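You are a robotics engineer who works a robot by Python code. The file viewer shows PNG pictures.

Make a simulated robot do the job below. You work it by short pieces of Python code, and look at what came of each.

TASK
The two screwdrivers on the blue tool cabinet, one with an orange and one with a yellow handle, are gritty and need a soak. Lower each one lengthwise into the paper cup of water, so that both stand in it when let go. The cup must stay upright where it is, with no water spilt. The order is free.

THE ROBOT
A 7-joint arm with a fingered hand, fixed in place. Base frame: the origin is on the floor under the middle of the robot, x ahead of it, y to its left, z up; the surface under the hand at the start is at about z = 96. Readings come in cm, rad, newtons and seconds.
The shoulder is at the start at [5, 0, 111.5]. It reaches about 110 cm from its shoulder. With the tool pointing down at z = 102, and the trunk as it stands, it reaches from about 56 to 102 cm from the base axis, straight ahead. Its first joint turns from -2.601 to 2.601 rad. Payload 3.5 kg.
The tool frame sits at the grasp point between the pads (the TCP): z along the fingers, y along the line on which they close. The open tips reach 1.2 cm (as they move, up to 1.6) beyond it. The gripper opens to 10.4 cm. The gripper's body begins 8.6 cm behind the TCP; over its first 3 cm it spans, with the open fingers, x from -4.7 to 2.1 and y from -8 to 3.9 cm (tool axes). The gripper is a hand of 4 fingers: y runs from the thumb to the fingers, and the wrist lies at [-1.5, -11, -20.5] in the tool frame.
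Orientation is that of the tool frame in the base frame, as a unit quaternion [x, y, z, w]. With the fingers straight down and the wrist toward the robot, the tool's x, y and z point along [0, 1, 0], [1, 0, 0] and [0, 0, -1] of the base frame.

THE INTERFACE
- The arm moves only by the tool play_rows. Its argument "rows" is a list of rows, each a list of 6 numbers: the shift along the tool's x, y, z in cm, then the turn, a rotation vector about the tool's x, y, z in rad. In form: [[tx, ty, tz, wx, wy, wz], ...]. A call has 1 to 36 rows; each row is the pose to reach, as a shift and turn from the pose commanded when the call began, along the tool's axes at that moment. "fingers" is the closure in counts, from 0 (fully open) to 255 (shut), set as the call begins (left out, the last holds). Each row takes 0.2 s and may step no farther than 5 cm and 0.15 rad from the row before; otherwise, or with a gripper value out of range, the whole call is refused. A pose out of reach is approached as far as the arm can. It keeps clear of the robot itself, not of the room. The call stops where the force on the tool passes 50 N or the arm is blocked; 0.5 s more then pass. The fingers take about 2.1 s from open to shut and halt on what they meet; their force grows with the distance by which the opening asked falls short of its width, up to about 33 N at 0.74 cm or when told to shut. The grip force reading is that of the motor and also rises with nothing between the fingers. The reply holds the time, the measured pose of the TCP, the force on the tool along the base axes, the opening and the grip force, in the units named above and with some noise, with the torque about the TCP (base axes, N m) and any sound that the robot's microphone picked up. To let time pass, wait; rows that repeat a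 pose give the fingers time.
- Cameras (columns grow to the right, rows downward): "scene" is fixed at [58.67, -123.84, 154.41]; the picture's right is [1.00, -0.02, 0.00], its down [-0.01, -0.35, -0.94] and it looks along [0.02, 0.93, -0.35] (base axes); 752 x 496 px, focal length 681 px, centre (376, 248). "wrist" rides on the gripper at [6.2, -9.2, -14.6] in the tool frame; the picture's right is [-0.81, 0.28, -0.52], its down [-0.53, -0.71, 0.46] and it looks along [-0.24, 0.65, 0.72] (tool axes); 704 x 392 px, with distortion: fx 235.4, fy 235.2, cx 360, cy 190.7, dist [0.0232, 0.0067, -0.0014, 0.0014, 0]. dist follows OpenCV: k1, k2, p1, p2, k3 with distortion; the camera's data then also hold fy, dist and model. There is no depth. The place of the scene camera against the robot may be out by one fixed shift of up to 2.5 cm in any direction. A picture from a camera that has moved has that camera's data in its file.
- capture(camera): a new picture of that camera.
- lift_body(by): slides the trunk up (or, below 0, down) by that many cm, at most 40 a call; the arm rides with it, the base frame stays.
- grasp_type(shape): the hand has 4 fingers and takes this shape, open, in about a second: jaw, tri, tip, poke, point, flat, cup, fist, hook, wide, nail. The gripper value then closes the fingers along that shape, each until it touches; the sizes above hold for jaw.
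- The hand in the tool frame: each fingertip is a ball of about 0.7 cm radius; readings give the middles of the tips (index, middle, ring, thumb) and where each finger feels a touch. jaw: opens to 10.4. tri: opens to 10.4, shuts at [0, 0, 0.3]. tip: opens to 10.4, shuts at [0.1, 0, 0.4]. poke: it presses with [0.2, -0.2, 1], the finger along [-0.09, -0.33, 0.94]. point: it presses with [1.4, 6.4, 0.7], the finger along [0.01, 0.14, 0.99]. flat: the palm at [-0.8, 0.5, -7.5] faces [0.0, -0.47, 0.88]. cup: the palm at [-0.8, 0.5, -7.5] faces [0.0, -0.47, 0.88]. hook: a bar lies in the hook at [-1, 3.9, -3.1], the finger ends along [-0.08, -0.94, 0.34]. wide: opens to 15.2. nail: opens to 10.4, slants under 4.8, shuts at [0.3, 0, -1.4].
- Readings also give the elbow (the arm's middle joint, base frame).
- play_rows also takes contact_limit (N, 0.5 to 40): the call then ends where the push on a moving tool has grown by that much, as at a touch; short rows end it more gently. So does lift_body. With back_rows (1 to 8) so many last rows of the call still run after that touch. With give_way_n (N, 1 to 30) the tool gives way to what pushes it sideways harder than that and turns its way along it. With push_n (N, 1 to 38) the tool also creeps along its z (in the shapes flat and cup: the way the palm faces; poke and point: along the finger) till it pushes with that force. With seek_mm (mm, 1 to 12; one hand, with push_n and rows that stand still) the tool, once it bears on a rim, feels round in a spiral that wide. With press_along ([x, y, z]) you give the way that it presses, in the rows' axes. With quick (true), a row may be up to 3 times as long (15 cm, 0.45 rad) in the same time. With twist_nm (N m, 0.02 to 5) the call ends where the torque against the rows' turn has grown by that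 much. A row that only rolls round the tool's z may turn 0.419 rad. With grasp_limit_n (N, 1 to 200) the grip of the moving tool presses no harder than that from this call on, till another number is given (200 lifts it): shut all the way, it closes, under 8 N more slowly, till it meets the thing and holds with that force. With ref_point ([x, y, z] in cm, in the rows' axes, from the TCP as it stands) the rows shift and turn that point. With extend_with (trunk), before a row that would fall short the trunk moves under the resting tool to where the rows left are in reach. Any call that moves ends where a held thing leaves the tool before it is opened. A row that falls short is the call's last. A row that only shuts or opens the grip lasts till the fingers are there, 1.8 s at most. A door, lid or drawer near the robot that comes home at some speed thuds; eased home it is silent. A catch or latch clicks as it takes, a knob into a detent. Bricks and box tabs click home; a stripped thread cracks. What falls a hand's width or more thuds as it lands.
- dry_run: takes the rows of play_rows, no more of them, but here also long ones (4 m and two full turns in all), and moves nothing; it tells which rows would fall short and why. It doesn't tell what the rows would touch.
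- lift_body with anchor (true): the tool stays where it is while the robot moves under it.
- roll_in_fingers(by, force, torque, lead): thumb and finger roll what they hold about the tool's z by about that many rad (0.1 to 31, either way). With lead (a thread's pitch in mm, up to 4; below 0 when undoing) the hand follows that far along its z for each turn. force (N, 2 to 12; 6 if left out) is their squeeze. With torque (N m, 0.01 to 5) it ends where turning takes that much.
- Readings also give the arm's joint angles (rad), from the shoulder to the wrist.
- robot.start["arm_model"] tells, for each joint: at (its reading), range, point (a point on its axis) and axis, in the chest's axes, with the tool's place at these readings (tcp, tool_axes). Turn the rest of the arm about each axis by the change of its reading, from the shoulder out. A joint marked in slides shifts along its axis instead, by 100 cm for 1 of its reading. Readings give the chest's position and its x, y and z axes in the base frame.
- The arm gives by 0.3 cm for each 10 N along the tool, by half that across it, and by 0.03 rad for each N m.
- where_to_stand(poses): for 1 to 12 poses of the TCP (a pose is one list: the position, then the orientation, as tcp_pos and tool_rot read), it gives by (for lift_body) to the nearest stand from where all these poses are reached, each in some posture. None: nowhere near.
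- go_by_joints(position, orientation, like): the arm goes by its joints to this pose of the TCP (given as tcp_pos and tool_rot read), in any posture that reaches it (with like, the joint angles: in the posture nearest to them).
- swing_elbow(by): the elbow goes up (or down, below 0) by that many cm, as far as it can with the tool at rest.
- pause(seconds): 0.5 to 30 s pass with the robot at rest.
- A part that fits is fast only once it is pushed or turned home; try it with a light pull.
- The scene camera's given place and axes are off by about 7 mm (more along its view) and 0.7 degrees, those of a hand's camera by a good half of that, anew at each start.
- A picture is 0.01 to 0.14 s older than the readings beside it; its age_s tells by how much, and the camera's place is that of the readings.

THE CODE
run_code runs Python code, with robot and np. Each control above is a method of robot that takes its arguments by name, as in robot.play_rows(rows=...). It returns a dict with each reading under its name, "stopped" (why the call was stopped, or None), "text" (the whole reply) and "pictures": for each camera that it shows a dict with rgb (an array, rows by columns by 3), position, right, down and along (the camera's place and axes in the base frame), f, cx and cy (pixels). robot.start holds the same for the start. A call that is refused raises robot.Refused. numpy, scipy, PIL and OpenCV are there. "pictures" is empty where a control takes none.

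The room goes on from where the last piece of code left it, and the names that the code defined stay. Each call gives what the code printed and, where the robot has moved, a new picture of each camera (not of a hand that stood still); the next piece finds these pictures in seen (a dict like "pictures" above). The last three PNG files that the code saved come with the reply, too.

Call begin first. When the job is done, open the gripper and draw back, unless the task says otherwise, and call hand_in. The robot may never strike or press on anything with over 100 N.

Request:
begin()

```text
The code runs in /workdir/runs/start0.
t: 0.0
tcp_pos: [63.59, 12.86, 129.75]
tool_rot: [0.707, 0.707, 0.0, 0.0]
ft_force: [-0.3, -0.4, 0.4]
moment: [0.0, 0.0, -0.01]
finger_gap: 10.35
grasp_force: 0.1
shape: jaw
fingertips: [[0.61, 5.79, 0.33], [-1.08, 5.89, 0.47], [-2.78, 5.93, -0.04], [-0.04, -5.9, 0.25]]
joint angles: [-0.232, 2.241, 0.099, 0.126, -0.14, -1.607, 0.182]
elbow: [45.12, 9.55, 144.09]
trunk travel left (down, up): [-60.0, 11.0]
chest position: [-0.05, 0.11, 111.47]
chest axes: [[1.0, 0.0, 0.0004], [0.0, 1.0, -0.0006], [-0.0004, 0.0006, 1.0]]
at 0 s; pictures: scene, wrist
```

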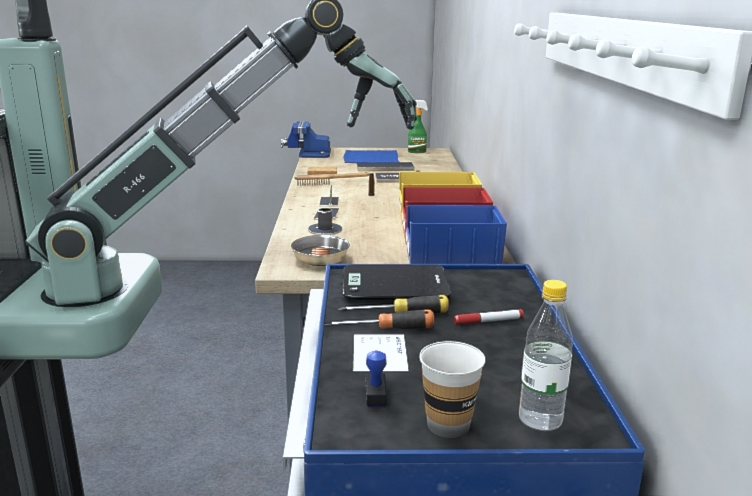

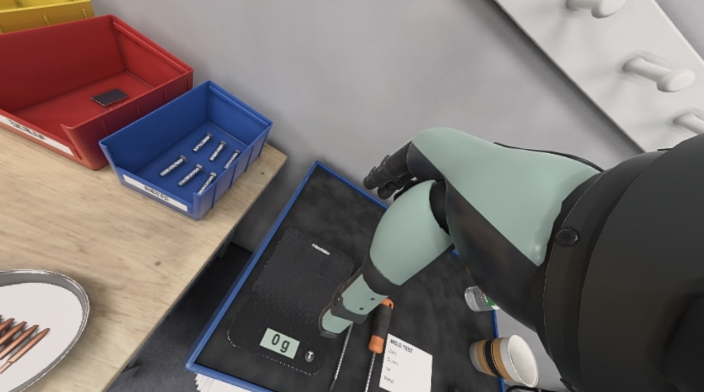

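```python
import numpy as np, cv2
from PIL import Image
s=robot.start
for k,v in s.items():
    if k!='pictures': print(k, v)
for c,p in s['pictures'].items():
    print(c,{k:v for k,v in p.items() if k!='rgb'})
im=Image.fromarray(s['pictures']['scene']['rgb'])
im.crop((290,240,660,480)).resize((1480,960),Image.LANCZOS).save('a.png')
im=Image.fromarray(s['pictures']['wrist']['rgb'])
im.resize((1408,784),Image.LANCZOS).save('b.png')
```

```text
stopped None
text t: 0.0
tcp_pos: [63.59, 12.86, 129.75]
tool_rot: [0.707, 0.707, 0.0, 0.0]
ft_force: [-0.3, -0.4, 0.4]
moment: [0.0, 0.0, -0.01]
finger_gap: 10.35
grasp_force: 0.1
shape: jaw
fingertips: [[0.61, 5.79, 0.33], [-1.08, 5.89, 0.47], [-2.78, 5.93, -0.04], [-0.04, -5.9, 0.25]]
joint angles: [-0.232, 2.241, 0.099, 0.126, -0.14, -1.607, 0.182]
elbow: [45.12, 9.55, 144.09]
trunk travel left (down, up): [-60.0, 11.0]
chest position: [-0.05, 0.11, 111.47]
chest axes: [[1.0, 0.0, 0.0004], [0.0, 1.0, -0.0006], [-0.0004, 0.0006, 1.0]]
t 0.0
tcp_pos [63.59, 12.86, 129.75]
tool_rot [0.707, 0.707, 0.0, 0.0]
ft_force [-0.3, -0.4, 0.4]
moment [0.0, 0.0, -0.01]
finger_gap 10.35
grasp_force 0.1
shape jaw
fingertips [[0.61, 5.79, 0.33], [-1.08, 5.89, 0.47], [-2.78, 5.93, -0.04], [-0.04, -5.9, 0.25]]
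joint angles [-0.232, 2.241, 0.099, 0.126, -0.14, -1.607, 0.182]
elbow [45.12, 9.55, 144.09]
trunk travel left (down, up) [-60.0, 11.0]
chest position [-0.05, 0.11, 111.47]
chest axes [[1.0, 0.0, 0.0004], [0.0, 1.0, -0.0006], [-0.0004, 0.0006, 1.0]]
arm_model {'at': [-0.23283, 2.241, 0.09913, 0.12514, -0.13928, -1.60815, 0.18186], 'range': [[-2.56563, 2.56563], [0.66323, 2.40855], [0.0, 0.24435], [0.0, 0.24435], [-2.86234, 2.86234], [-2.00713, 2.00713], [-3.00197, 3.00197]], 'point': [[5.04, -0.06, -12.94], [5.05, -0.06, 0.06], [33.97, 6.78, 23.61], [45.05, 9.4, 32.63], [45.05, 9.4, 32.63], [52.68, 11.21, 38.84], [56.59, 11.21, 33.64]], 'axis': [[-0.0004, 0.0006, -1.0], [0.2308, -0.973, -0.0007], [0.7628, 0.1805, 0.621], [0.7628, 0.1805, 0.621], [0.7628, 0.1805, 0.621], [0.1447, -0.9836, 0.1082], [0.6014, 0.0006, -0.7989]], 'slides': [False, False, True, True, False, False, False], 'tcp': [63.71, 12.72, 18.31], 'tool_axes': [[-0.0002, 1.0, 0.0006], [1.0, 0.0002, -0.0005], [-0.0005, 0.0006, -1.0]]}
scene {'position': array([  58.67, -123.84,  154.41]), 'right': array([ 0.9997, -0.0248,  0.    ]), 'down': array([-0.0088, -0.3546, -0.935 ]), 'along': array([ 0.0232,  0.9347, -0.3547]), 'f': 681.4, 'cx': 376.0, 'cy': 248.0, 'age_s': 0.056}
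wrist {'position': array([ 54.33,  19.14, 144.3 ]), 'right': array([ 0.2767, -0.8091,  0.5186]), 'down': array([-0.7118, -0.5351, -0.455 ]), 'along': array([ 0.6457, -0.2431, -0.7239]), 'f': 235.4, 'cx': 360.0, 'cy': 190.7, 'fy': 235.2, 'dist': array([ 0.0232,  0.0067, -0.0014,  0.0014,  0.    ]), 'model': 'radial', 'age_s': 0.029}
at 0 s; pictures: a.png, b.png
```

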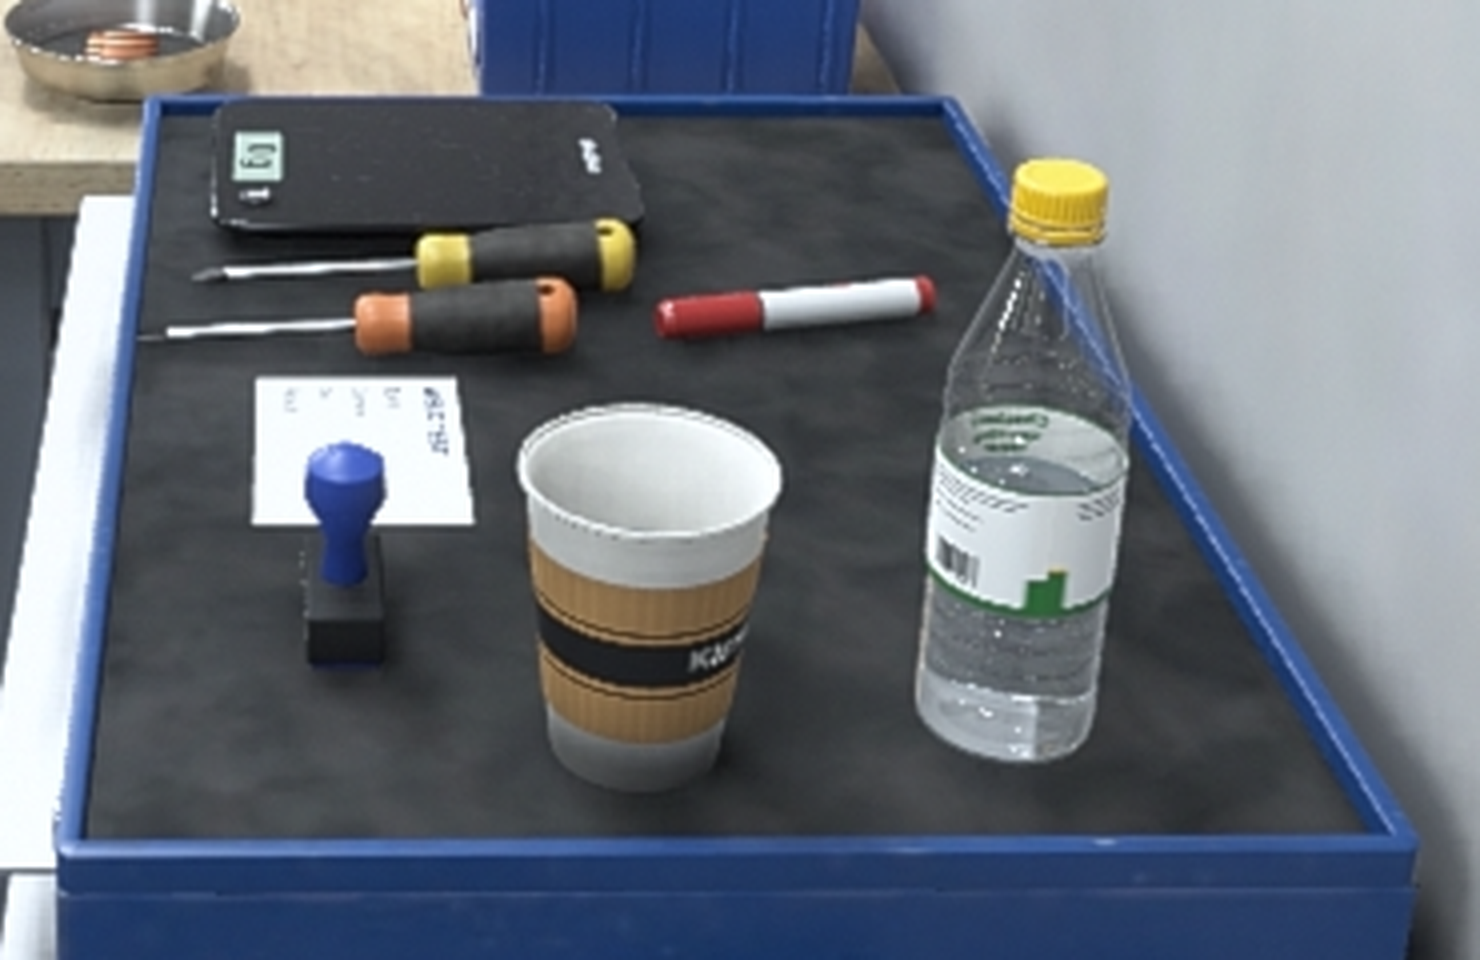

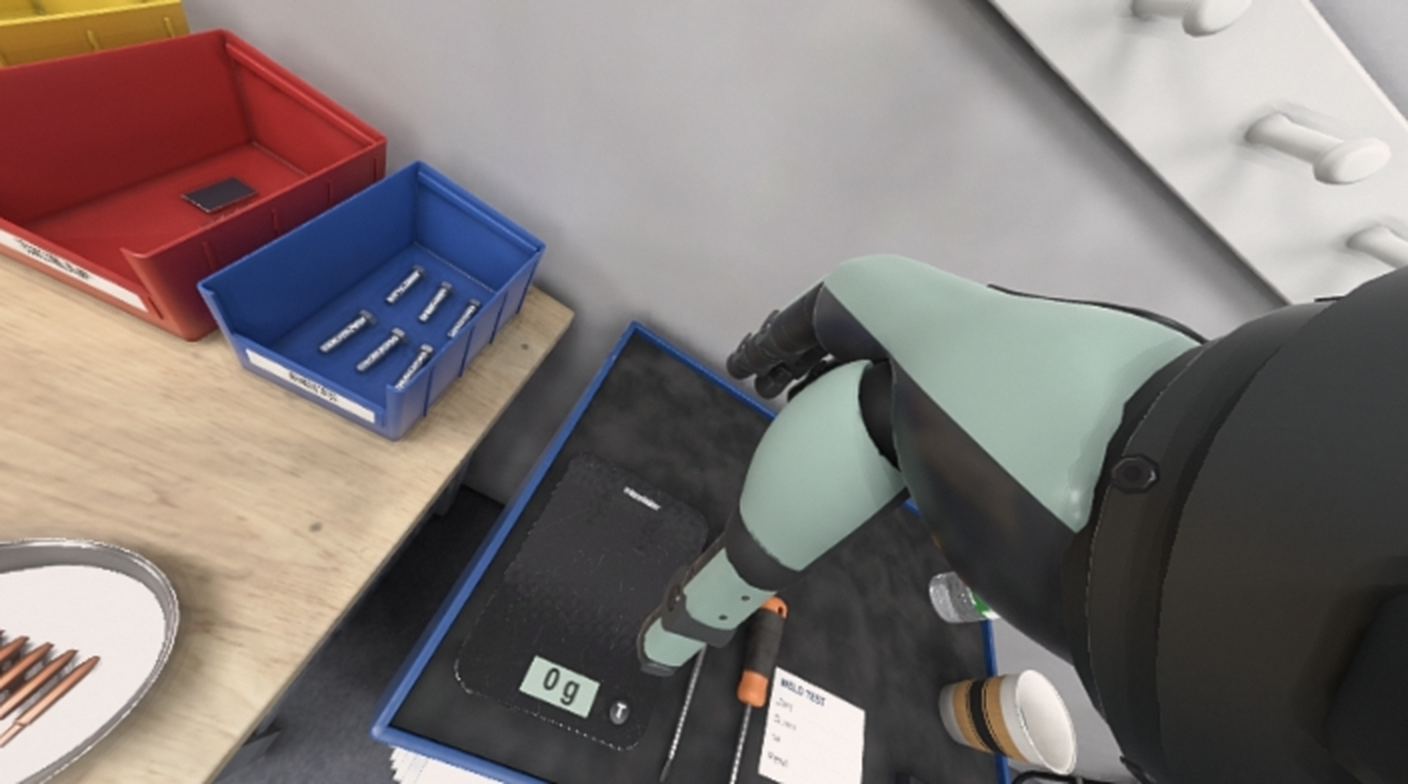

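```python
from scipy.spatial.transform import Rotation as Rot
def ray(p,uv):
    K=np.array([[p['f'],0,p['cx']],[0,p.get('fy',p['f']),p['cy']],[0,0,1.]])
    d=np.array(p.get('dist',np.zeros(5)),float)
    x,y=cv2.undistortPoints(np.array([[uv]],float),K,d)[0,0]
    v=x*np.array(p['right'])+y*np.array(p['down'])+np.array(p['along'])
    return np.array(p['position'],float),v/np.linalg.norm(v)
def proj(p,X):
    X=np.atleast_2d(np.array(X,float))-np.array(p['position'])
    C=np.stack([X@p['right'],X@p['down'],X@p['along']],1)
    K=np.array([[p['f'],0,p['cx']],[0,p.get('fy',p['f']),p['cy']],[0,0,1.]])
    d=np.array(p.get('dist',np.zeros(5)),float)
    return cv2.projectPoints(C,np.zeros(3),np.zeros(3),K,d)[0][:,0]
def tri(*obs):
    A=np.zeros((3,3));b=np.zeros(3);rs=[ray(p,uv) for p,uv in obs]
    for o,v in rs:
        M=np.eye(3)-np.outer(v,v);A+=M;b+=M@o
    X=np.linalg.solve(A,b)
    return X.round(2),[round(float(np.linalg.norm(np.cross(X-o,v))),2) for o,v in rs]
def onz(p,uv,z):
    o,v=ray(p,uv);return (o+v*(z-o[2])/v[2]).round(2)
def crop(p,box,k,name):
    im=Image.fromarray(p['rgb']).crop(box);im.resize((im.width*k,im.height*k),Image.LANCZOS).save(name)
S0=s['pictures']['scene'];W0=s['pictures']['wrist']
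def sc(x,y): return (290+x/4-.5,240+y/4-.5)
def wr(x,y): return (x/2-.5,y/2-.5)
for n,a,b in [('corner fl',(152,98),(376,733)),('corner fr',(950,98),(636,324)),('0g',(258,155),(560,686)),('T',(256,194),(619,712)),('logo',(590,156),(642,498)),('paper far right',(457,378),(779,668)),('paper near right',(474,523),(864,711)),('paper far left',(255,378),(759,773)),('orange neck',(356,323),(750,705)),('orange end',(577,315),(775,600)),('ytip',(192,276),(664,780)),('cup top',(650,470),(1044,722))]:
    print(n,tri((S0,sc(*a)),(W0,wr(*b))))
```

```text
corner fl (array([51.69, 17.35, 97.1 ]), [0.34, 0.34])
corner fr (array([96.38, 17.21, 96.97]), [0.36, 0.36])
0g (array([57.71,  7.06, 98.06]), [0.39, 0.39])
T (array([57.64,  1.54, 98.3 ]), [0.39, 0.39])
logo (array([75.14,  7.16, 97.94]), [0.47, 0.47])
paper far right (array([ 66.74, -14.76,  96.5 ]), [0.38, 0.38])
paper near right (array([ 66.74, -27.1 ,  96.42]), [0.46, 0.46])
paper far left (array([ 57.74, -14.59,  96.47]), [0.46, 0.46])
orange neck (array([ 62.29, -11.4 ,  97.59]), [0.37, 0.37])
orange end (array([ 72.42, -11.58,  98.03]), [0.36, 0.36])
ytip (array([54.67, -4.94, 96.89]), [0.48, 0.48])
cup top (array([ 71.41, -41.99, 107.36]), [0.29, 0.29])
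at 0 s; pictures: none, as the robot has not moved
```

```python
last=robot.start
def pose(r=None):
    r=r or last
    return np.array(r['tcp_pos'],float),Rot.from_quat(r['tool_rot'])
def RA(yaw=0,pitch=0,roll=0):
    # yaw=0,pitch=0: tool x=-X,y=+Y,z=-Z ; pitch=90: tool z=+X, x down
    R0=Rot.from_matrix(np.array([[-1,0,0],[0,1,0],[0,0,-1.]]).T)
    return Rot.from_euler('z',yaw,degrees=True)*Rot.from_euler('y',-pitch,degrees=True)*R0*Rot.from_euler('z',roll,degrees=True)
def mkrows(P,R,step=3.,ang=.1,frm=None,ease=True):
    p0,R0=frm or pose()
    d=R0.inv().apply(np.array(P,float)-p0);w=(R0.inv()*R).as_rotvec()
    k=1.5 if ease else 1
    n=int(max(1,np.ceil(k*np.linalg.norm(d)/step),np.ceil(k*np.linalg.norm(w)/ang)))
    ts=np.arange(1,n+1)/n
    if ease: ts=3*ts**2-2*ts**3
    return [list(map(float,np.r_[d*t,w*t])) for t in ts]
def brief(r):
    print({k:r.get(k) for k in ['t','stopped','tcp_pos','tool_rot','ft_force','moment','finger_gap','grasp_force','joint angles']})
    ex=[l for l in r['text'].split('\n') if not l.startswith(('t:','tcp_pos','tool_rot','ft_force','moment','finger_gap','grasp_force','joint angles','elbow','chest','shape','trunk'))]
    print('   ',' | '.join(ex))
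def go(P,R,step=3.,ang=.1,ease=True,quiet=False,**kw):
    global last
    rows=mkrows(P,R,step,ang,ease=ease)
    if len(rows)>36:
        p0,R0=pose();w=(R0.inv()*R).as_rotvec()
        r=go((p0+np.array(P))/2,R0*Rot.from_rotvec(w/2),step,ang,ease,quiet=True,**kw)
        if r['stopped']: brief(r);return r
        return go(P,R,step,ang,ease,quiet,**kw)
    last=robot.play_rows(rows=rows,**kw)
    if not quiet: brief(last)
    return last
def dry(*poses):
    p0,R0=pose();rows=[list(map(float,np.r_[R0.inv().apply(np.array(P,float)-p0),(R0.inv()*R).as_rotvec()])) for P,R in poses]
    print(robot.dry_run(rows=rows)['text'])
print(RA(0,90).as_matrix().round(2))
dry(([67,-11.4,118],RA()),([67,-11.4,97.8],RA()),([67,-11.4,125],RA()),([67,-20,128],RA(0,90)),([71,-42,128],RA(0,90)),([71,-42,112],RA(0,90)),([74,-42,111],RA(0,60)))
print(robot.where_to_stand(poses=[list(map(float,np.r_[P,R.as_quat()])) for P,R in [([67,-11.4,118],RA()),([67,-11.4,97.8],RA()),([71,-42,128],RA(0,90)),([71,-42,112],RA(0,90))]])['text'])
```

```text
[[-0.  0.  1.]
 [ 0.  1.  0.]
 [-1.  0. -0.]]
would fall short: row 1, 2, 3, 4, 5, 6, 7 (row 1: the arm would meet the robot's body; short by 9.6 cm and 0.559 rad; another posture of the arm reaches the last pose; with extend_with the robot looks for a place from which the rows are in reach)
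fingertips at the last pose, as now bent (base frame): [[74.0, -36.3, 110.3], [75.0, -36.2, 111.8], [75.5, -36.2, 113.4], [74.2, -48.0, 110.9]]
by: None
at 0 s; pictures: scene, wrist
```

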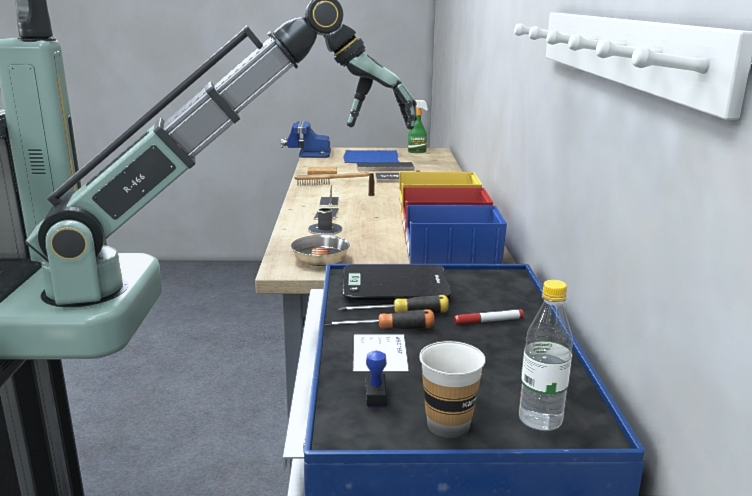

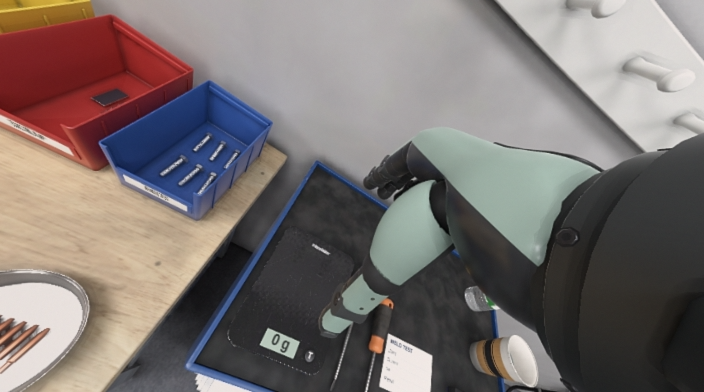

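```python
from scipy.optimize import least_squares
am=robot.start['arm_model']
q0=np.array(am['at']);pts=np.array(am['point']);axs=np.array(am['axis']);axs/=np.linalg.norm(axs,axis=1)[:,None]
Rt0=Rot.from_matrix(np.array(am['tool_axes']).T)
def fk(q,chest=(0,0.1,111.47)):
    p=np.array(am['tcp'],float);R=Rt0
    for i in range(6,-1,-1):
        d=q[i]-q0[i]
        if am['slides'][i]: p=p+axs[i]*100*d
        else:
            r=Rot.from_rotvec(axs[i]*d);p=pts[i]+r.apply(p-pts[i]);R=r*R
    return p+np.array(chest),R
def ik(P,R,cz=111.47,seed=None):
    def f(x):
        q=np.r_[x[0],x[1],x[2],x[2],x[3:]];p,r=fk(q,(0,.1,cz))
        return np.r_[(p-P)/20,(r.inv()*R).as_rotvec()]
    x0=np.r_[q0[0],q0[1],.11,q0[4:]] if seed is None else seed
    o=least_squares(f,x0);return o.x.round(2),round(o.cost,5)
def wts(*poses): return robot.where_to_stand(poses=[list(map(float,np.r_[P,R.as_quat()])) for P,R in poses])['text']
for nm,P,R in [('A up',[67,-11.4,118],RA()),('A 108',[67,-11.4,108],RA()),('A pick',[67,-11.4,97.8],RA()),('A pick y',[69,-5,97.8],RA()),('A cup hi',[71,-42,128],RA(0,90)),('A cup',[71,-42,112],RA(0,90)),
  ('B up',[67,-11.4,118],RA(0,0,180)),('B pick',[67,-11.4,97.8],RA(0,0,180)),('B pick y',[69,-5,97.8],RA(0,0,180)),('B cup hi',[71,-42,128],RA(0,90,180)),('B cup',[71,-42,112],RA(0,90,180))]:
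    print(nm,ik(np.array(P),R),ik(np.array(P),R,122),wts((P,R)))
```

```text
A up (array([ 0.34,  1.95,  0.16,  0.7 , -2.08, -1.6 ]), np.float64(0.0)) (array([ 0.34,  1.81,  0.15,  0.66, -1.97, -1.7 ]), np.float64(0.0)) by: None
A 108 (array([ 0.34,  1.82,  0.15,  0.66, -1.97, -1.69]), np.float64(0.0)) (array([ 0.34,  1.67,  0.14,  0.63, -1.85, -1.79]), np.float64(0.0)) by: 10.0
A pick (array([ 0.34,  1.67,  0.14,  0.63, -1.85, -1.79]), np.float64(0.0)) (array([ 0.34,  1.52,  0.14,  0.61, -1.73, -1.88]), np.float64(0.0)) by: 0.0
A pick y (array([ 0.24,  1.67,  0.14,  0.64, -1.8 , -1.7 ]), np.float64(0.0)) (array([ 0.24,  1.52,  0.14,  0.63, -1.67, -1.8 ]), np.float64(0.0)) by: 0.0
A cup hi (array([ 0.86,  1.82,  0.16,  1.56, -1.51, -2.89]), np.float64(0.0)) (array([ 0.86,  1.68,  0.15,  1.56, -1.51, -3.04]), np.float64(0.0)) by: 10.0
A cup (array([ 0.86,  1.6 ,  0.15,  1.57, -1.51, -3.11]), np.float64(0.0)) (array([ 0.86,  1.45,  0.15,  1.58, -1.51, -3.26]), np.float64(0.0)) by: 0.0
B up (array([ 0.01,  1.99,  0.13, -0.69, -1.9 ,  1.3 ]), np.float64(0.0)) (array([ 0.01,  1.84,  0.11, -0.66, -1.78,  1.4 ]), np.float64(0.0)) by: 0.0
B pick (array([ 0.01,  1.68,  0.1 , -0.65, -1.66,  1.5 ]), np.float64(0.0)) (array([ 0.01,  1.51,  0.1 , -0.65, -1.52,  1.6 ]), np.float64(0.0)) by: 0.0
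B pick y (array([-0.1 ,  1.68,  0.12, -0.65, -1.71,  1.58]), np.float64(0.0)) (array([-0.1 ,  1.51,  0.11, -0.64, -1.58,  1.68]), np.float64(0.0)) by: 0.0
B cup hi (array([ 0.6 ,  1.84,  0.08, -0.18, -0.27,  1.74]), np.float64(0.0)) (array([ 0.6 ,  1.65,  0.08, -0.53, -0.09,  2.1 ]), np.float64(0.0)) by: 0.0
B cup (array([0.6 , 1.55, 0.07, 1.19, 0.05, 0.38]), np.float64(0.0)) (array([0.6 , 1.36, 0.08, 0.23, 0.21, 1.35]), np.float64(0.0)) by: 0.0
at 0 s; pictures: scene, wrist
```

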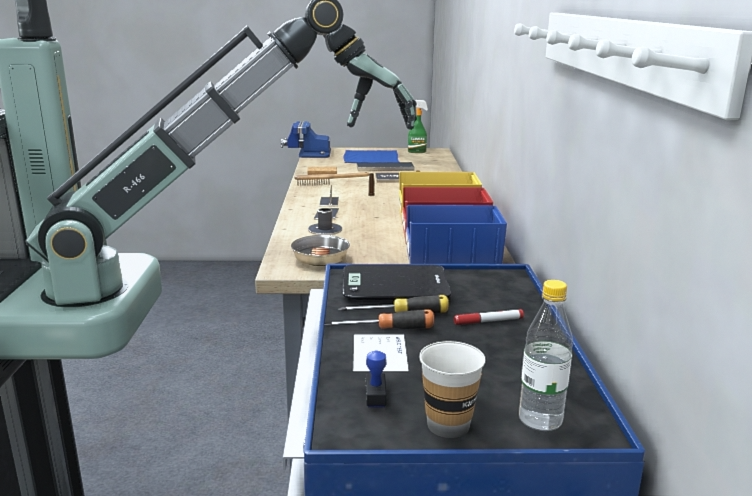

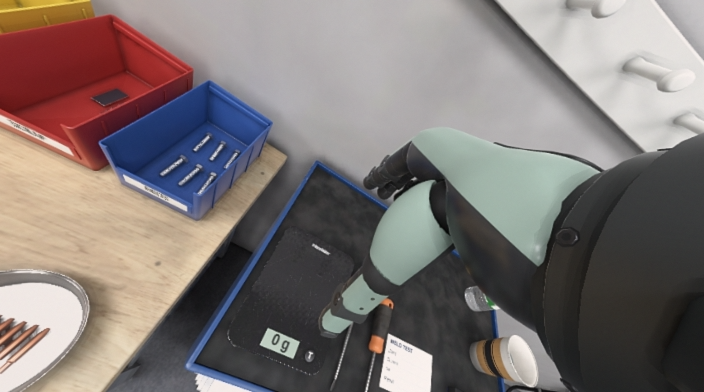

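```python
for cz in (111.5,122):
  for yaw in (20,0,-20,-40,-60,-80):
    print(cz,yaw,[ (pt,z,ik(np.array([71,-42,z]),RA(yaw,pt),cz,seed=np.array([.8,1.6,.15,1.2,-1.4,-2.5]))[0][[2,3,4,5]].tolist()) for pt,z in ((90,126),(90,113),(75,113),(60,111))])
```

```text
111.5 20 [(90, 126, [0.2, 1.63, -1.86, -2.93]), (90, 113, [0.19, 1.58, -1.86, -3.1]), (75, 113, [0.19, 1.38, -1.88, -2.94]), (60, 111, [0.2, 1.18, -1.92, -2.81])]
111.5 0 [(90, 126, [0.16, 1.56, -1.51, -2.92]), (90, 113, [0.15, 1.57, -1.51, -3.1]), (75, 113, [0.16, 1.36, -1.54, -2.86]), (60, 111, [0.17, 1.16, -1.61, -2.66])]
111.5 -20 [(90, 126, [0.12, 1.45, -1.13, -2.86]), (90, 113, [0.11, 1.55, -1.11, -3.09]), (75, 113, [0.12, 1.28, -1.16, -2.75]), (60, 111, [0.13, 1.07, -1.27, -2.48])]
111.5 -40 [(90, 126, [0.1, 1.24, -0.71, -2.71]), (90, 113, [0.09, 1.5, -0.66, -3.06]), (75, 113, [0.09, 1.1, -0.76, -2.54]), (60, 111, [0.11, 0.87, -0.93, -2.2])]
111.5 -60 [(90, 126, [0.09, 0.56, -0.33, -2.1]), (90, 113, [0.07, 1.27, -0.18, -2.84]), (75, 113, [0.08, 0.51, -0.4, -1.93]), (60, 111, [0.1, 0.41, -0.65, -1.68])]
111.5 -80 [(90, 126, [0.09, -0.88, -0.42, -0.73]), (90, 113, [0.08, 1.73, 0.32, -3.31]), (75, 113, [0.09, -0.69, -0.45, -0.71]), (60, 111, [0.1, -0.32, -0.63, -0.9])]
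122 20 [(90, 126, [0.19, 1.59, -1.86, -3.07]), (90, 113, [0.19, 1.54, -1.86, -3.24]), (75, 113, [0.19, 1.35, -1.85, -3.07]), (60, 111, [0.2, 1.14, -1.87, -2.93])]
122 0 [(90, 126, [0.15, 1.57, -1.51, -3.06]), (90, 113, [0.15, 1.58, -1.51, -3.25]), (75, 113, [0.15, 1.36, -1.51, -3.0]), (60, 111, [0.16, 1.16, -1.55, -2.79])]
122 -20 [(90, 126, [0.11, 1.53, -1.11, -3.04]), (90, 113, [0.11, 1.63, -1.11, -3.28]), (75, 113, [0.12, 1.36, -1.12, -2.92]), (60, 111, [0.13, 1.12, -1.2, -2.63])]
122 -40 [(90, 126, [0.09, 1.45, -0.67, -2.99]), (90, 113, [0.09, 1.74, -0.67, -3.35]), (75, 113, [0.09, 1.29, -0.69, -2.79]), (60, 111, [0.1, 0.99, -0.82, -2.38])]
122 -60 [(90, 126, [0.08, 1.05, -0.2, -2.62]), (90, 113, [0.08, 2.24, -0.22, -3.82]), (75, 113, [0.08, 0.85, -0.26, -2.29]), (60, 111, [0.09, 0.54, -0.49, -1.83])]
122 -80 [(90, 126, [0.08, 1.85, 0.33, -3.44]), (90, 113, [0.09, 1.19, 0.34, -2.74]), (75, 113, [0.09, -1.02, -0.33, -0.35]), (60, 111, [0.09, -0.42, -0.46, -0.78])]
at 0 s; pictures: none, as the robot has not moved
```

```python
print('bottle base',onz(S0,(541,417),96.4),'cup base',onz(S0,(449,426),96.4),'stamp',onz(S0,(376,398),96.4))
Rs=Rot.from_quat([.7071,.7071,0,0])
dry(([68,-16,118],Rs),([71,-44,124],Rs))
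r=go([68,-16,118],Rs)
W1=robot.capture(camera='wrist')['pictures']['wrist']
crop(W1,(150,130,550,392),3,'a.png')
```

```text
bottle base [ 84.69 -40.7   96.4 ] cup base [ 71.07 -42.54  96.4 ] stamp [ 60.87 -35.18  96.4 ]
every row is in reach
fingertips at the last pose, as now bent (base frame): [[76.9, -43.5, 123.7], [77.0, -45.2, 123.6], [77.0, -46.9, 124.0], [65.2, -44.1, 123.8]]
{'t': 3.8, 'stopped': None, 'tcp_pos': [67.92, -16.06, 117.9], 'tool_rot': [0.707, 0.707, 0.0, 0.0], 'ft_force': [0.2, 0.3, 0.0], 'moment': [-0.01, -0.02, 0.01], 'finger_gap': 10.35, 'grasp_force': 0.1, 'joint angles': [0.326, 2.028, 0.094, 0.117, 0.197, -1.41, -0.297]}
    fingertips: [[0.61, 5.79, 0.33], [-1.08, 5.89, 0.47], [-2.78, 5.93, -0.04], [-0.04, -5.9, 0.25]] | joints allow a turn about the tool's z of: [1.745, -0.698]
at 4 s; pictures: scene, wrist, a.png
```

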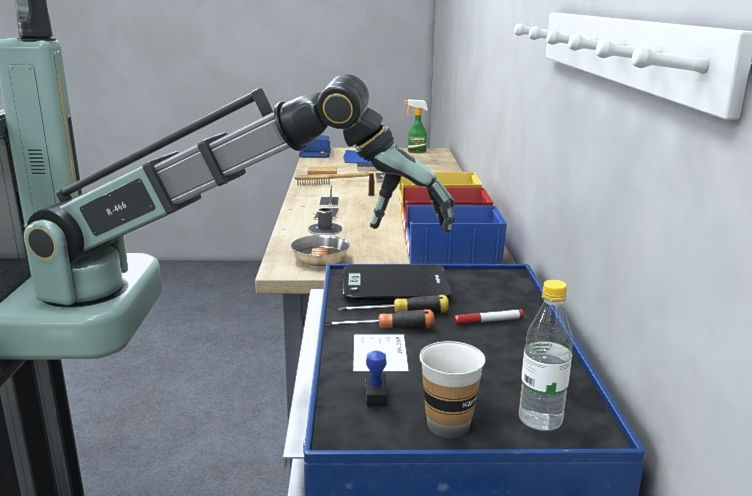

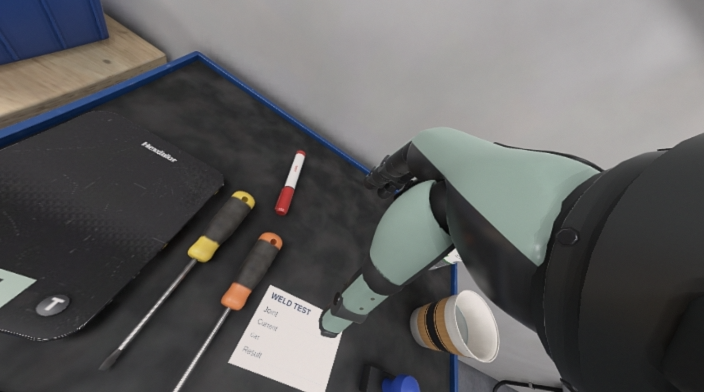

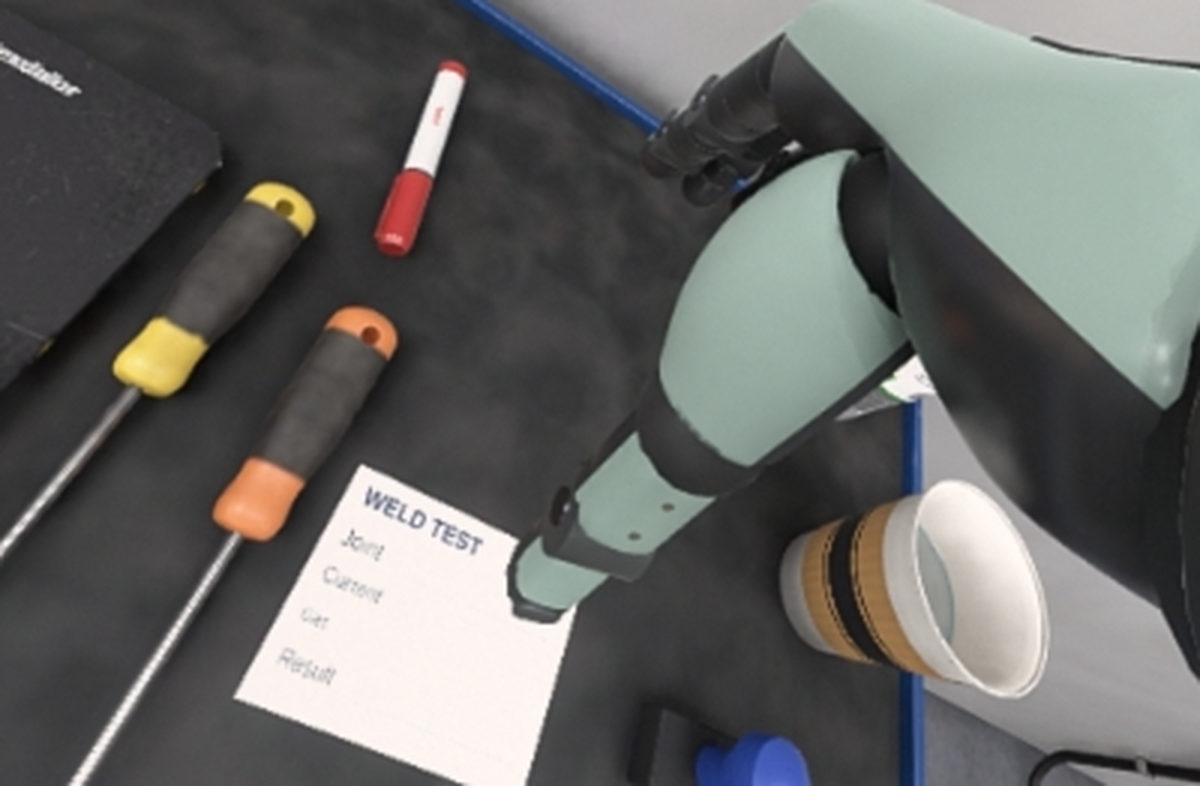

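```python
r=go([68,-28,124],Rs,quiet=True)
r=go([70,-46,123],Rs)
W2=robot.capture(camera='wrist')['pictures']['wrist']
crop(W2,(150,150,450,392),4,'a.png')
```

```text
{'t': 8.0, 'stopped': None, 'tcp_pos': [70.22, -46.07, 123.1], 'tool_rot': [0.707, 0.707, 0.0, 0.0], 'ft_force': [0.2, 0.2, -0.1], 'moment': [-0.02, -0.01, -0.01], 'finger_gap': 10.35, 'grasp_force': 0.1, 'joint angles': [0.719, 1.991, 0.183, 0.206, 0.41, -1.484, -0.649]}
    fingertips: [[0.61, 5.79, 0.33], [-1.08, 5.89, 0.47], [-2.78, 5.93, -0.04], [-0.04, -5.9, 0.25]] | joints allow a turn about the tool's z of: [2.269, -0.349]
at 8 s; pictures: scene, wrist, a.png
```

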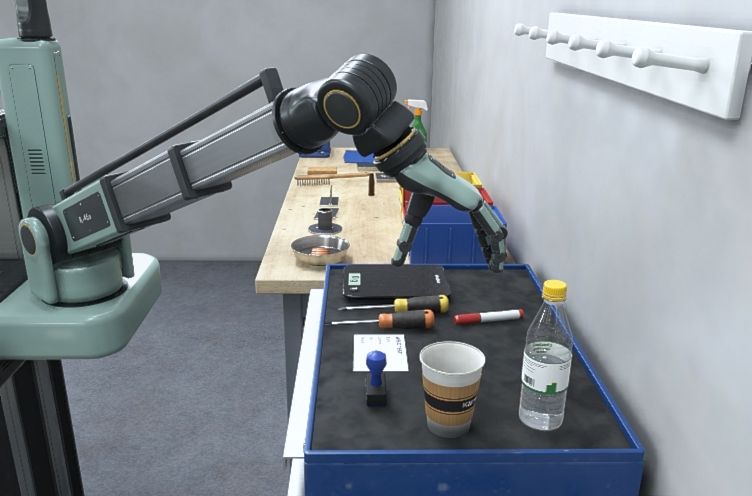

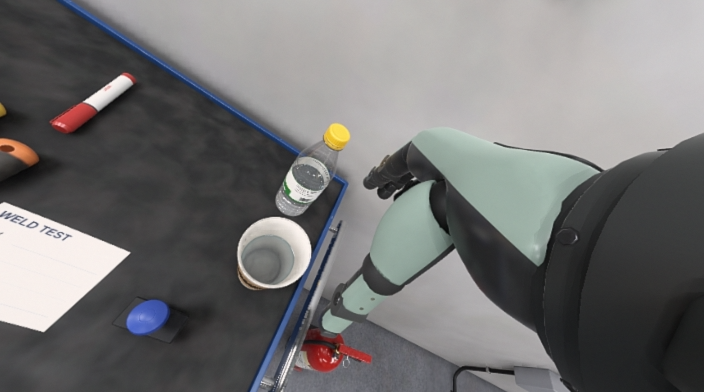

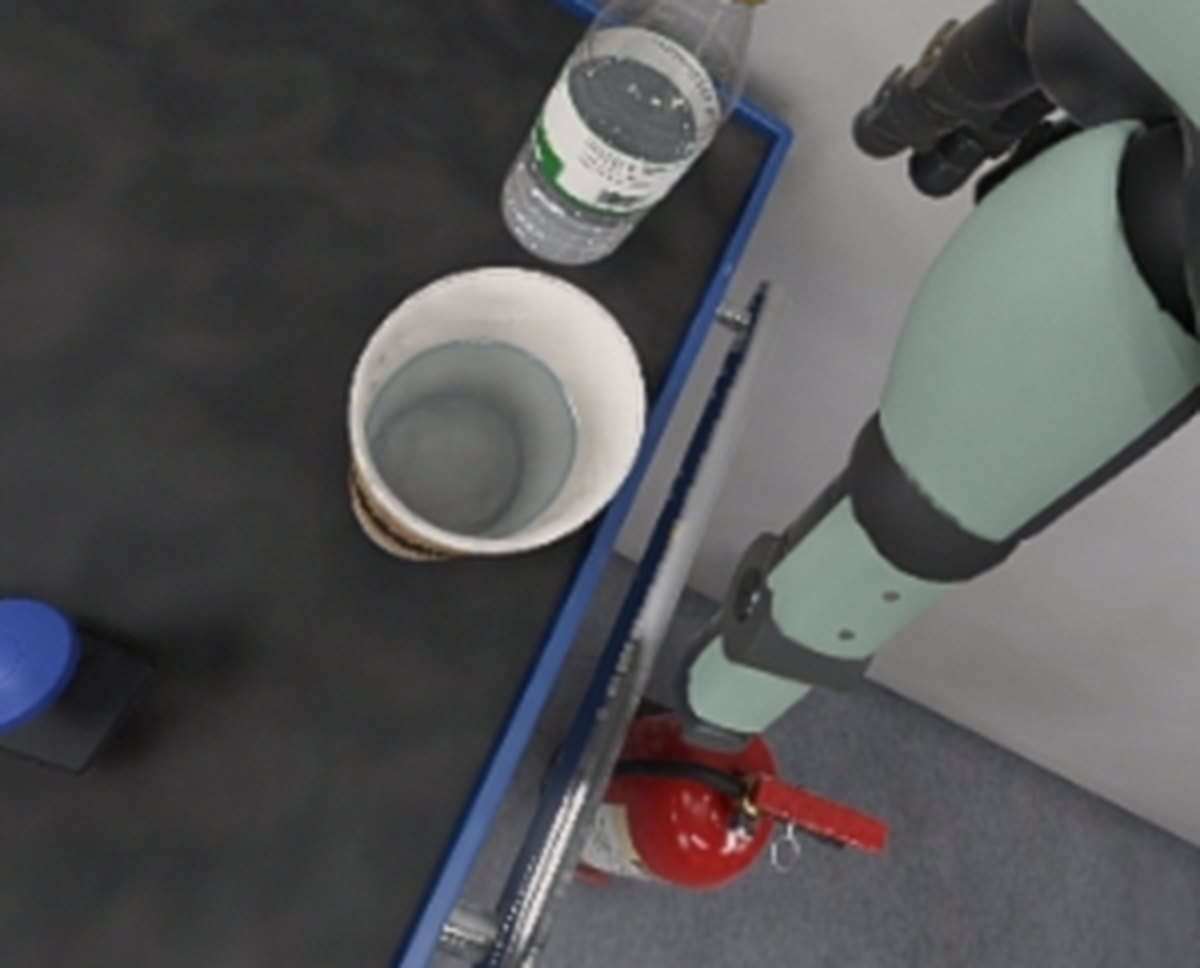

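```python
def circ(c,r,n=360):
    t=np.linspace(0,2*np.pi,n,endpoint=False);return np.c_[c[0]+r*np.cos(t),c[1]+r*np.sin(t),np.full(n,c[2])]
def un(box,k,P): return [(box[0]+x/k-.5,box[1]+y/k-.5) for x,y in P]
rim2=un((150,150),4,[(349,420),(372,338),(420,289),(500,267),(570,281),(625,333),(646,410),(628,478),(570,535),(480,554),(410,535),(366,485)])
rim1=un((150,130),3,[(950,479),(990,497),(1028,556),(1049,630),(1038,680),(1005,697),(965,677),(925,610),(911,540),(921,495)])
rimS=un((290,240),4,[(518,468),(550,425),(650,403),(740,421),(783,475),(750,521),(660,541),(560,518)])
def fitc(obs,x0,fix=None):
    def f(x):
        out=[]
        for p,P in obs:
            for uv in P:
                X=ray(p,uv);o,v=X;Y=o+v*(x[2]-o[2])/v[2]
                out.append(np.hypot(Y[0]-x[0],Y[1]-x[1])-x[3])
        if fix: out+= [10*(x[i]-v) for i,v in fix.items()]
        return out
    o=least_squares(f,x0);return o.x.round(2),np.round(np.std(o.fun),3)
print('wrist only',fitc([(W1,rim1),(W2,rim2)],[71,-42,107,4.5]))
print('all',fitc([(W1,rim1),(W2,rim2),(S0,rimS)],[71,-42,107,4.5]))
print('scene',fitc([(S0,rimS)],[71,-42,107,4.5],{2:107.4}))
wat2=un((150,150),4,[(368,430),(400,368),(470,341),(540,362),(577,430),(560,495),(520,531)])
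wat1=un((150,130),3,[(921,530),(940,562),(953,605),(951,640)])
print('water',fitc([(W1,wat1),(W2,wat2)],[71,-42,102,3.5]))
bot2=un((150,150),4,[(385,420),(445,391),(500,410),(523,460),(505,515)])
for z in (96.5,97,97.5,98): print('bottom',fitc([(W2,bot2)],[71,-42,97,3],{2:z}))
c1=lambda x,y:(150+x/3-.5,130+y/3-.5)
print('paper far right',tri((W0,wr(779,668)),(W1,c1(361,464)),(W2,(2.5,201.5))))
print('paper far left',tri((W0,wr(759,773)),(W1,c1(234,697))))
print('corner fr',tri((W0,wr(636,324)),(W1,(197,51.5))))
print('cap',tri((S0,(555,284)),(W2,(338,132))))
```

```text
wrist only (array([ 71.94, -42.52, 107.37,   4.56]), np.float64(0.075))
all (array([ 71.67, -42.4 , 107.53,   4.55]), np.float64(0.259))
scene (array([ 71.17, -42.13, 107.4 ,   4.61]), np.float64(0.116))
water (array([ 71.88, -42.6 , 102.79,   3.52]), np.float64(0.046))
bottom (array([ 72.36, -42.61,  96.5 ,   3.04]), np.float64(0.02))
bottom (array([ 72.22, -42.58,  97.  ,   3.  ]), np.float64(0.02))
bottom (array([ 72.08, -42.54,  97.5 ,   2.96]), np.float64(0.02))
bottom (array([ 71.94, -42.51,  98.  ,   2.93]), np.float64(0.019))
paper far right (array([ 67.18, -14.94,  96.17]), [0.08, 0.11, 0.06])
paper far left (array([ 58.21, -14.84,  96.12]), [0.02, 0.02])
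corner fr (array([97.23, 17.21, 96.57]), [0.0, 0.0])
cap (array([ 84.79, -40.89, 117.69]), [0.17, 0.17])
at 8 s; pictures: none, as the robot has not moved
```

```python
r=go([68,-20,122],Rs,quiet=True)
last=robot.lift_body(by=9,anchor=True);brief(last)
dry(([68,-12,114],RA(-50)),([68,-11.5,107],RA()),([68,-11.5,97.7],RA()))
```

```text
{'t': 13.3, 'stopped': None, 'tcp_pos': [68.02, -20.01, 121.86], 'tool_rot': [0.707, 0.707, 0.0, 0.0], 'ft_force': [-0.4, 0.2, -0.4], 'moment': [0.01, -0.02, 0.01], 'finger_gap': 10.35, 'grasp_force': 0.0, 'joint angles': [0.393, 1.939, 0.093, 0.112, 0.239, -1.337, -0.377]}
    fingertips: [[0.61, 5.79, 0.33], [-1.08, 5.89, 0.47], [-2.78, 5.93, -0.04], [-0.04, -5.9, 0.25]]
would fall short: row 2, 3 (row 2: the arm would meet the robot's body; short by 4.0 cm and 0.506 rad; another posture of the arm reaches the last pose; with extend_with the robot looks for a place from which the rows are in reach)
fingertips at the last pose, as now bent (base frame): [[67.4, -5.8, 97.5], [69.1, -5.7, 97.4], [70.8, -5.7, 97.8], [68.0, -17.5, 97.7]]
at 13 s; pictures: scene, wrist
```

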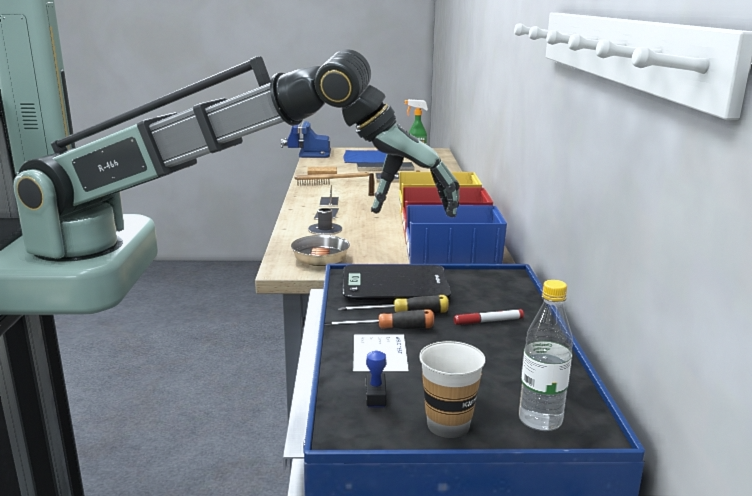

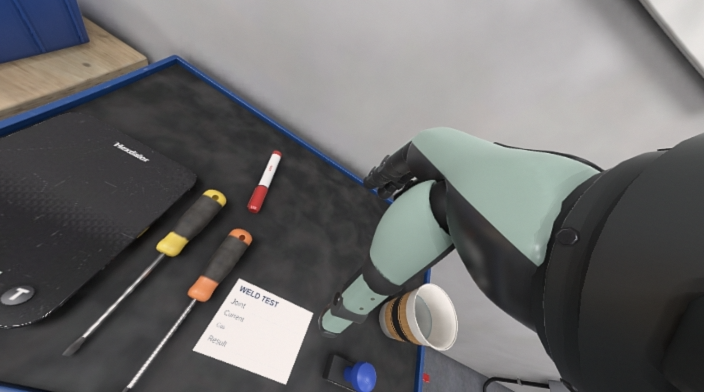

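```python
W3=seen['wrist']
def RB(yaw=0,pitch=0,roll=0): return RA(yaw,pitch,180+roll)
print(last['chest position'])
for cz in (120.5,):
  for yaw in (20,0,-20,-40,-60,-80):
    print(cz,yaw,[ (pt,z,ik(np.array([72,-42.5,z]),RB(yaw,pt),cz,seed=np.array([.4,1.6,.1,-1.4,-.8,2.5]))[0][[2,3,4,5]].tolist()) for pt,z in ((90,129),(90,115),(75,114),(60,112))])
dry(([69,-12,114],RB(45)),([69,-11.5,108],RB()),([69,-11.5,97.7],RB()),([69,-11.5,110],RB()),([69,-15,122],RB(-10,45)),([69,-20,129],RB(-30,85)),([72,-42.5,129],RB(-30,85)),([72,-42.5,115],RB(-30,85)),([76,-44.5,112],RB(-30,60)))
```

```text
[0.03, 0.01, 120.66]
120.5 20 [(90, 129, [0.1, -1.82, 0.45, 3.42]), (90, 115, [0.1, -1.32, 0.45, 2.86]), (75, 114, [0.1, -1.97, 0.44, 3.33]), (60, 112, [0.1, 0.64, -0.53, 0.53])]
120.5 0 [(90, 129, [0.08, -0.39, -0.13, 1.95]), (90, 115, [0.08, -2.76, -0.13, 4.34]), (75, 114, [0.08, -0.4, -0.17, 1.82]), (60, 112, [0.09, -0.3, -0.44, 1.57])]
120.5 -20 [(90, 129, [0.09, -1.37, -0.55, 2.91]), (90, 115, [0.09, -1.77, -0.55, 3.38]), (75, 114, [0.09, -1.26, -0.58, 2.74]), (60, 112, [0.1, -0.92, -0.73, 2.28])]
120.5 -40 [(90, 129, [0.11, -1.5, -1.0, 3.01]), (90, 115, [0.11, -1.64, -1.0, 3.28]), (75, 114, [0.11, -1.35, -1.02, 2.9]), (60, 112, [0.12, -1.11, -1.11, 2.58])]
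120.5 -60 [(90, 129, [0.15, -1.56, -1.41, 3.04]), (90, 115, [0.15, -1.59, -1.41, 3.24]), (75, 114, [0.15, -1.37, -1.42, 2.99]), (60, 112, [0.15, -1.16, -1.47, 2.76])]
120.5 -80 [(90, 129, [0.19, -1.59, -1.77, 3.05]), (90, 115, [0.19, -1.55, -1.77, 3.23]), (75, 114, [0.19, -1.35, -1.77, 3.06]), (60, 112, [0.19, -1.15, -1.8, 2.9])]
would fall short: row 8 (row 8: joint 7 at its end (1 is at the shoulder); short by 3.7 cm and 0.017 rad; another posture of the arm reaches the last pose; with extend_with the robot looks for a place from which the rows are in reach)
fingertips at the last pose, as now bent (base frame): [[73.6, -49.9, 112.6], [72.9, -49.6, 111.0], [71.9, -49.0, 109.8], [79.1, -39.6, 112.1]]
at 13 s; pictures: scene, wrist
```

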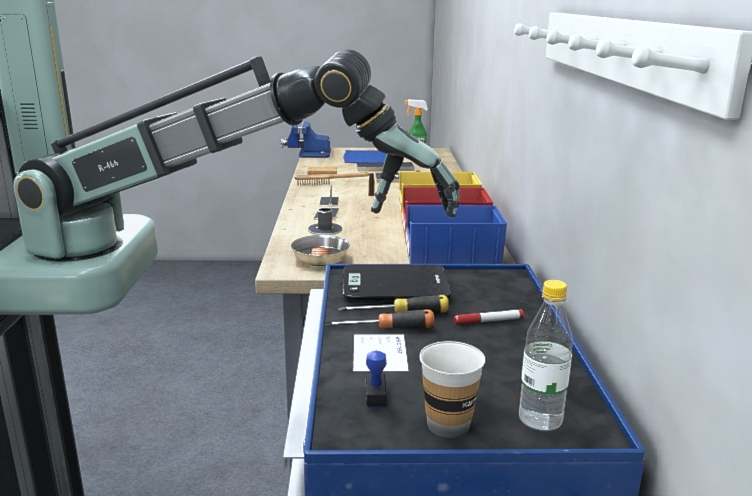

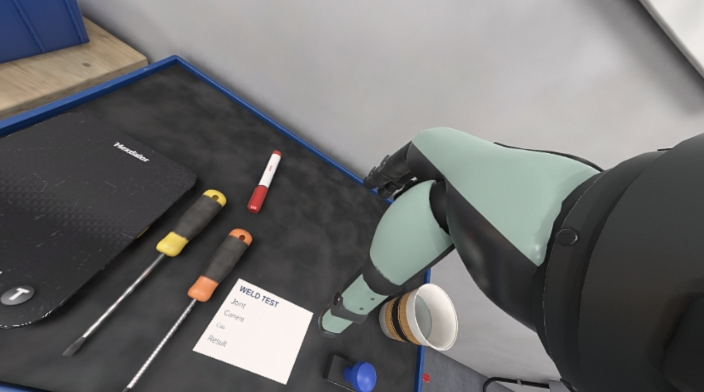

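```python
r=go([64,-20,112],RB(60),quiet=True)
last=robot.lift_body(by=-9,anchor=True);brief(last)
W4=robot.capture(camera='wrist')['pictures']['wrist']
r=go([66,-20,110],RB(0))
W5=robot.capture(camera='wrist')['pictures']['wrist']
Image.fromarray(W4['rgb']).resize((1408,784),Image.LANCZOS).save('a.png')
Image.fromarray(W5['rgb']).resize((1408,784),Image.LANCZOS).save('b.png')
```

```text
{'t': 17.6, 'stopped': None, 'tcp_pos': [63.89, -20.13, 112.05], 'tool_rot': [0.867, 0.499, 0.0, 0.001], 'ft_force': [0.3, -0.4, -0.5], 'moment': [0.04, -0.03, 0.03], 'finger_gap': 10.35, 'grasp_force': 0.0, 'joint angles': [0.316, 1.963, 0.066, 0.087, -0.131, -1.328, 0.199]}
    fingertips: [[0.61, 5.79, 0.33], [-1.08, 5.89, 0.47], [-2.78, 5.93, -0.04], [-0.04, -5.9, 0.25]]
{'t': 21.1, 'stopped': None, 'tcp_pos': [65.96, -19.96, 110.05], 'tool_rot': [1.0, 0.002, -0.002, -0.001], 'ft_force': [1.1, 0.5, -0.8], 'moment': [0.02, -0.01, -0.02], 'finger_gap': 10.35, 'grasp_force': 0.0, 'joint angles': [0.15, 1.88, 0.106, 0.126, -0.644, -1.73, 1.26]}
    fingertips: [[0.61, 5.79, 0.33], [-1.08, 5.89, 0.47], [-2.78, 5.93, -0.04], [-0.04, -5.9, 0.25]] | joints allow a turn about the tool's z of: [0.524, -2.269]
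at 21 s; pictures: scene, wrist, a.png, b.png
```

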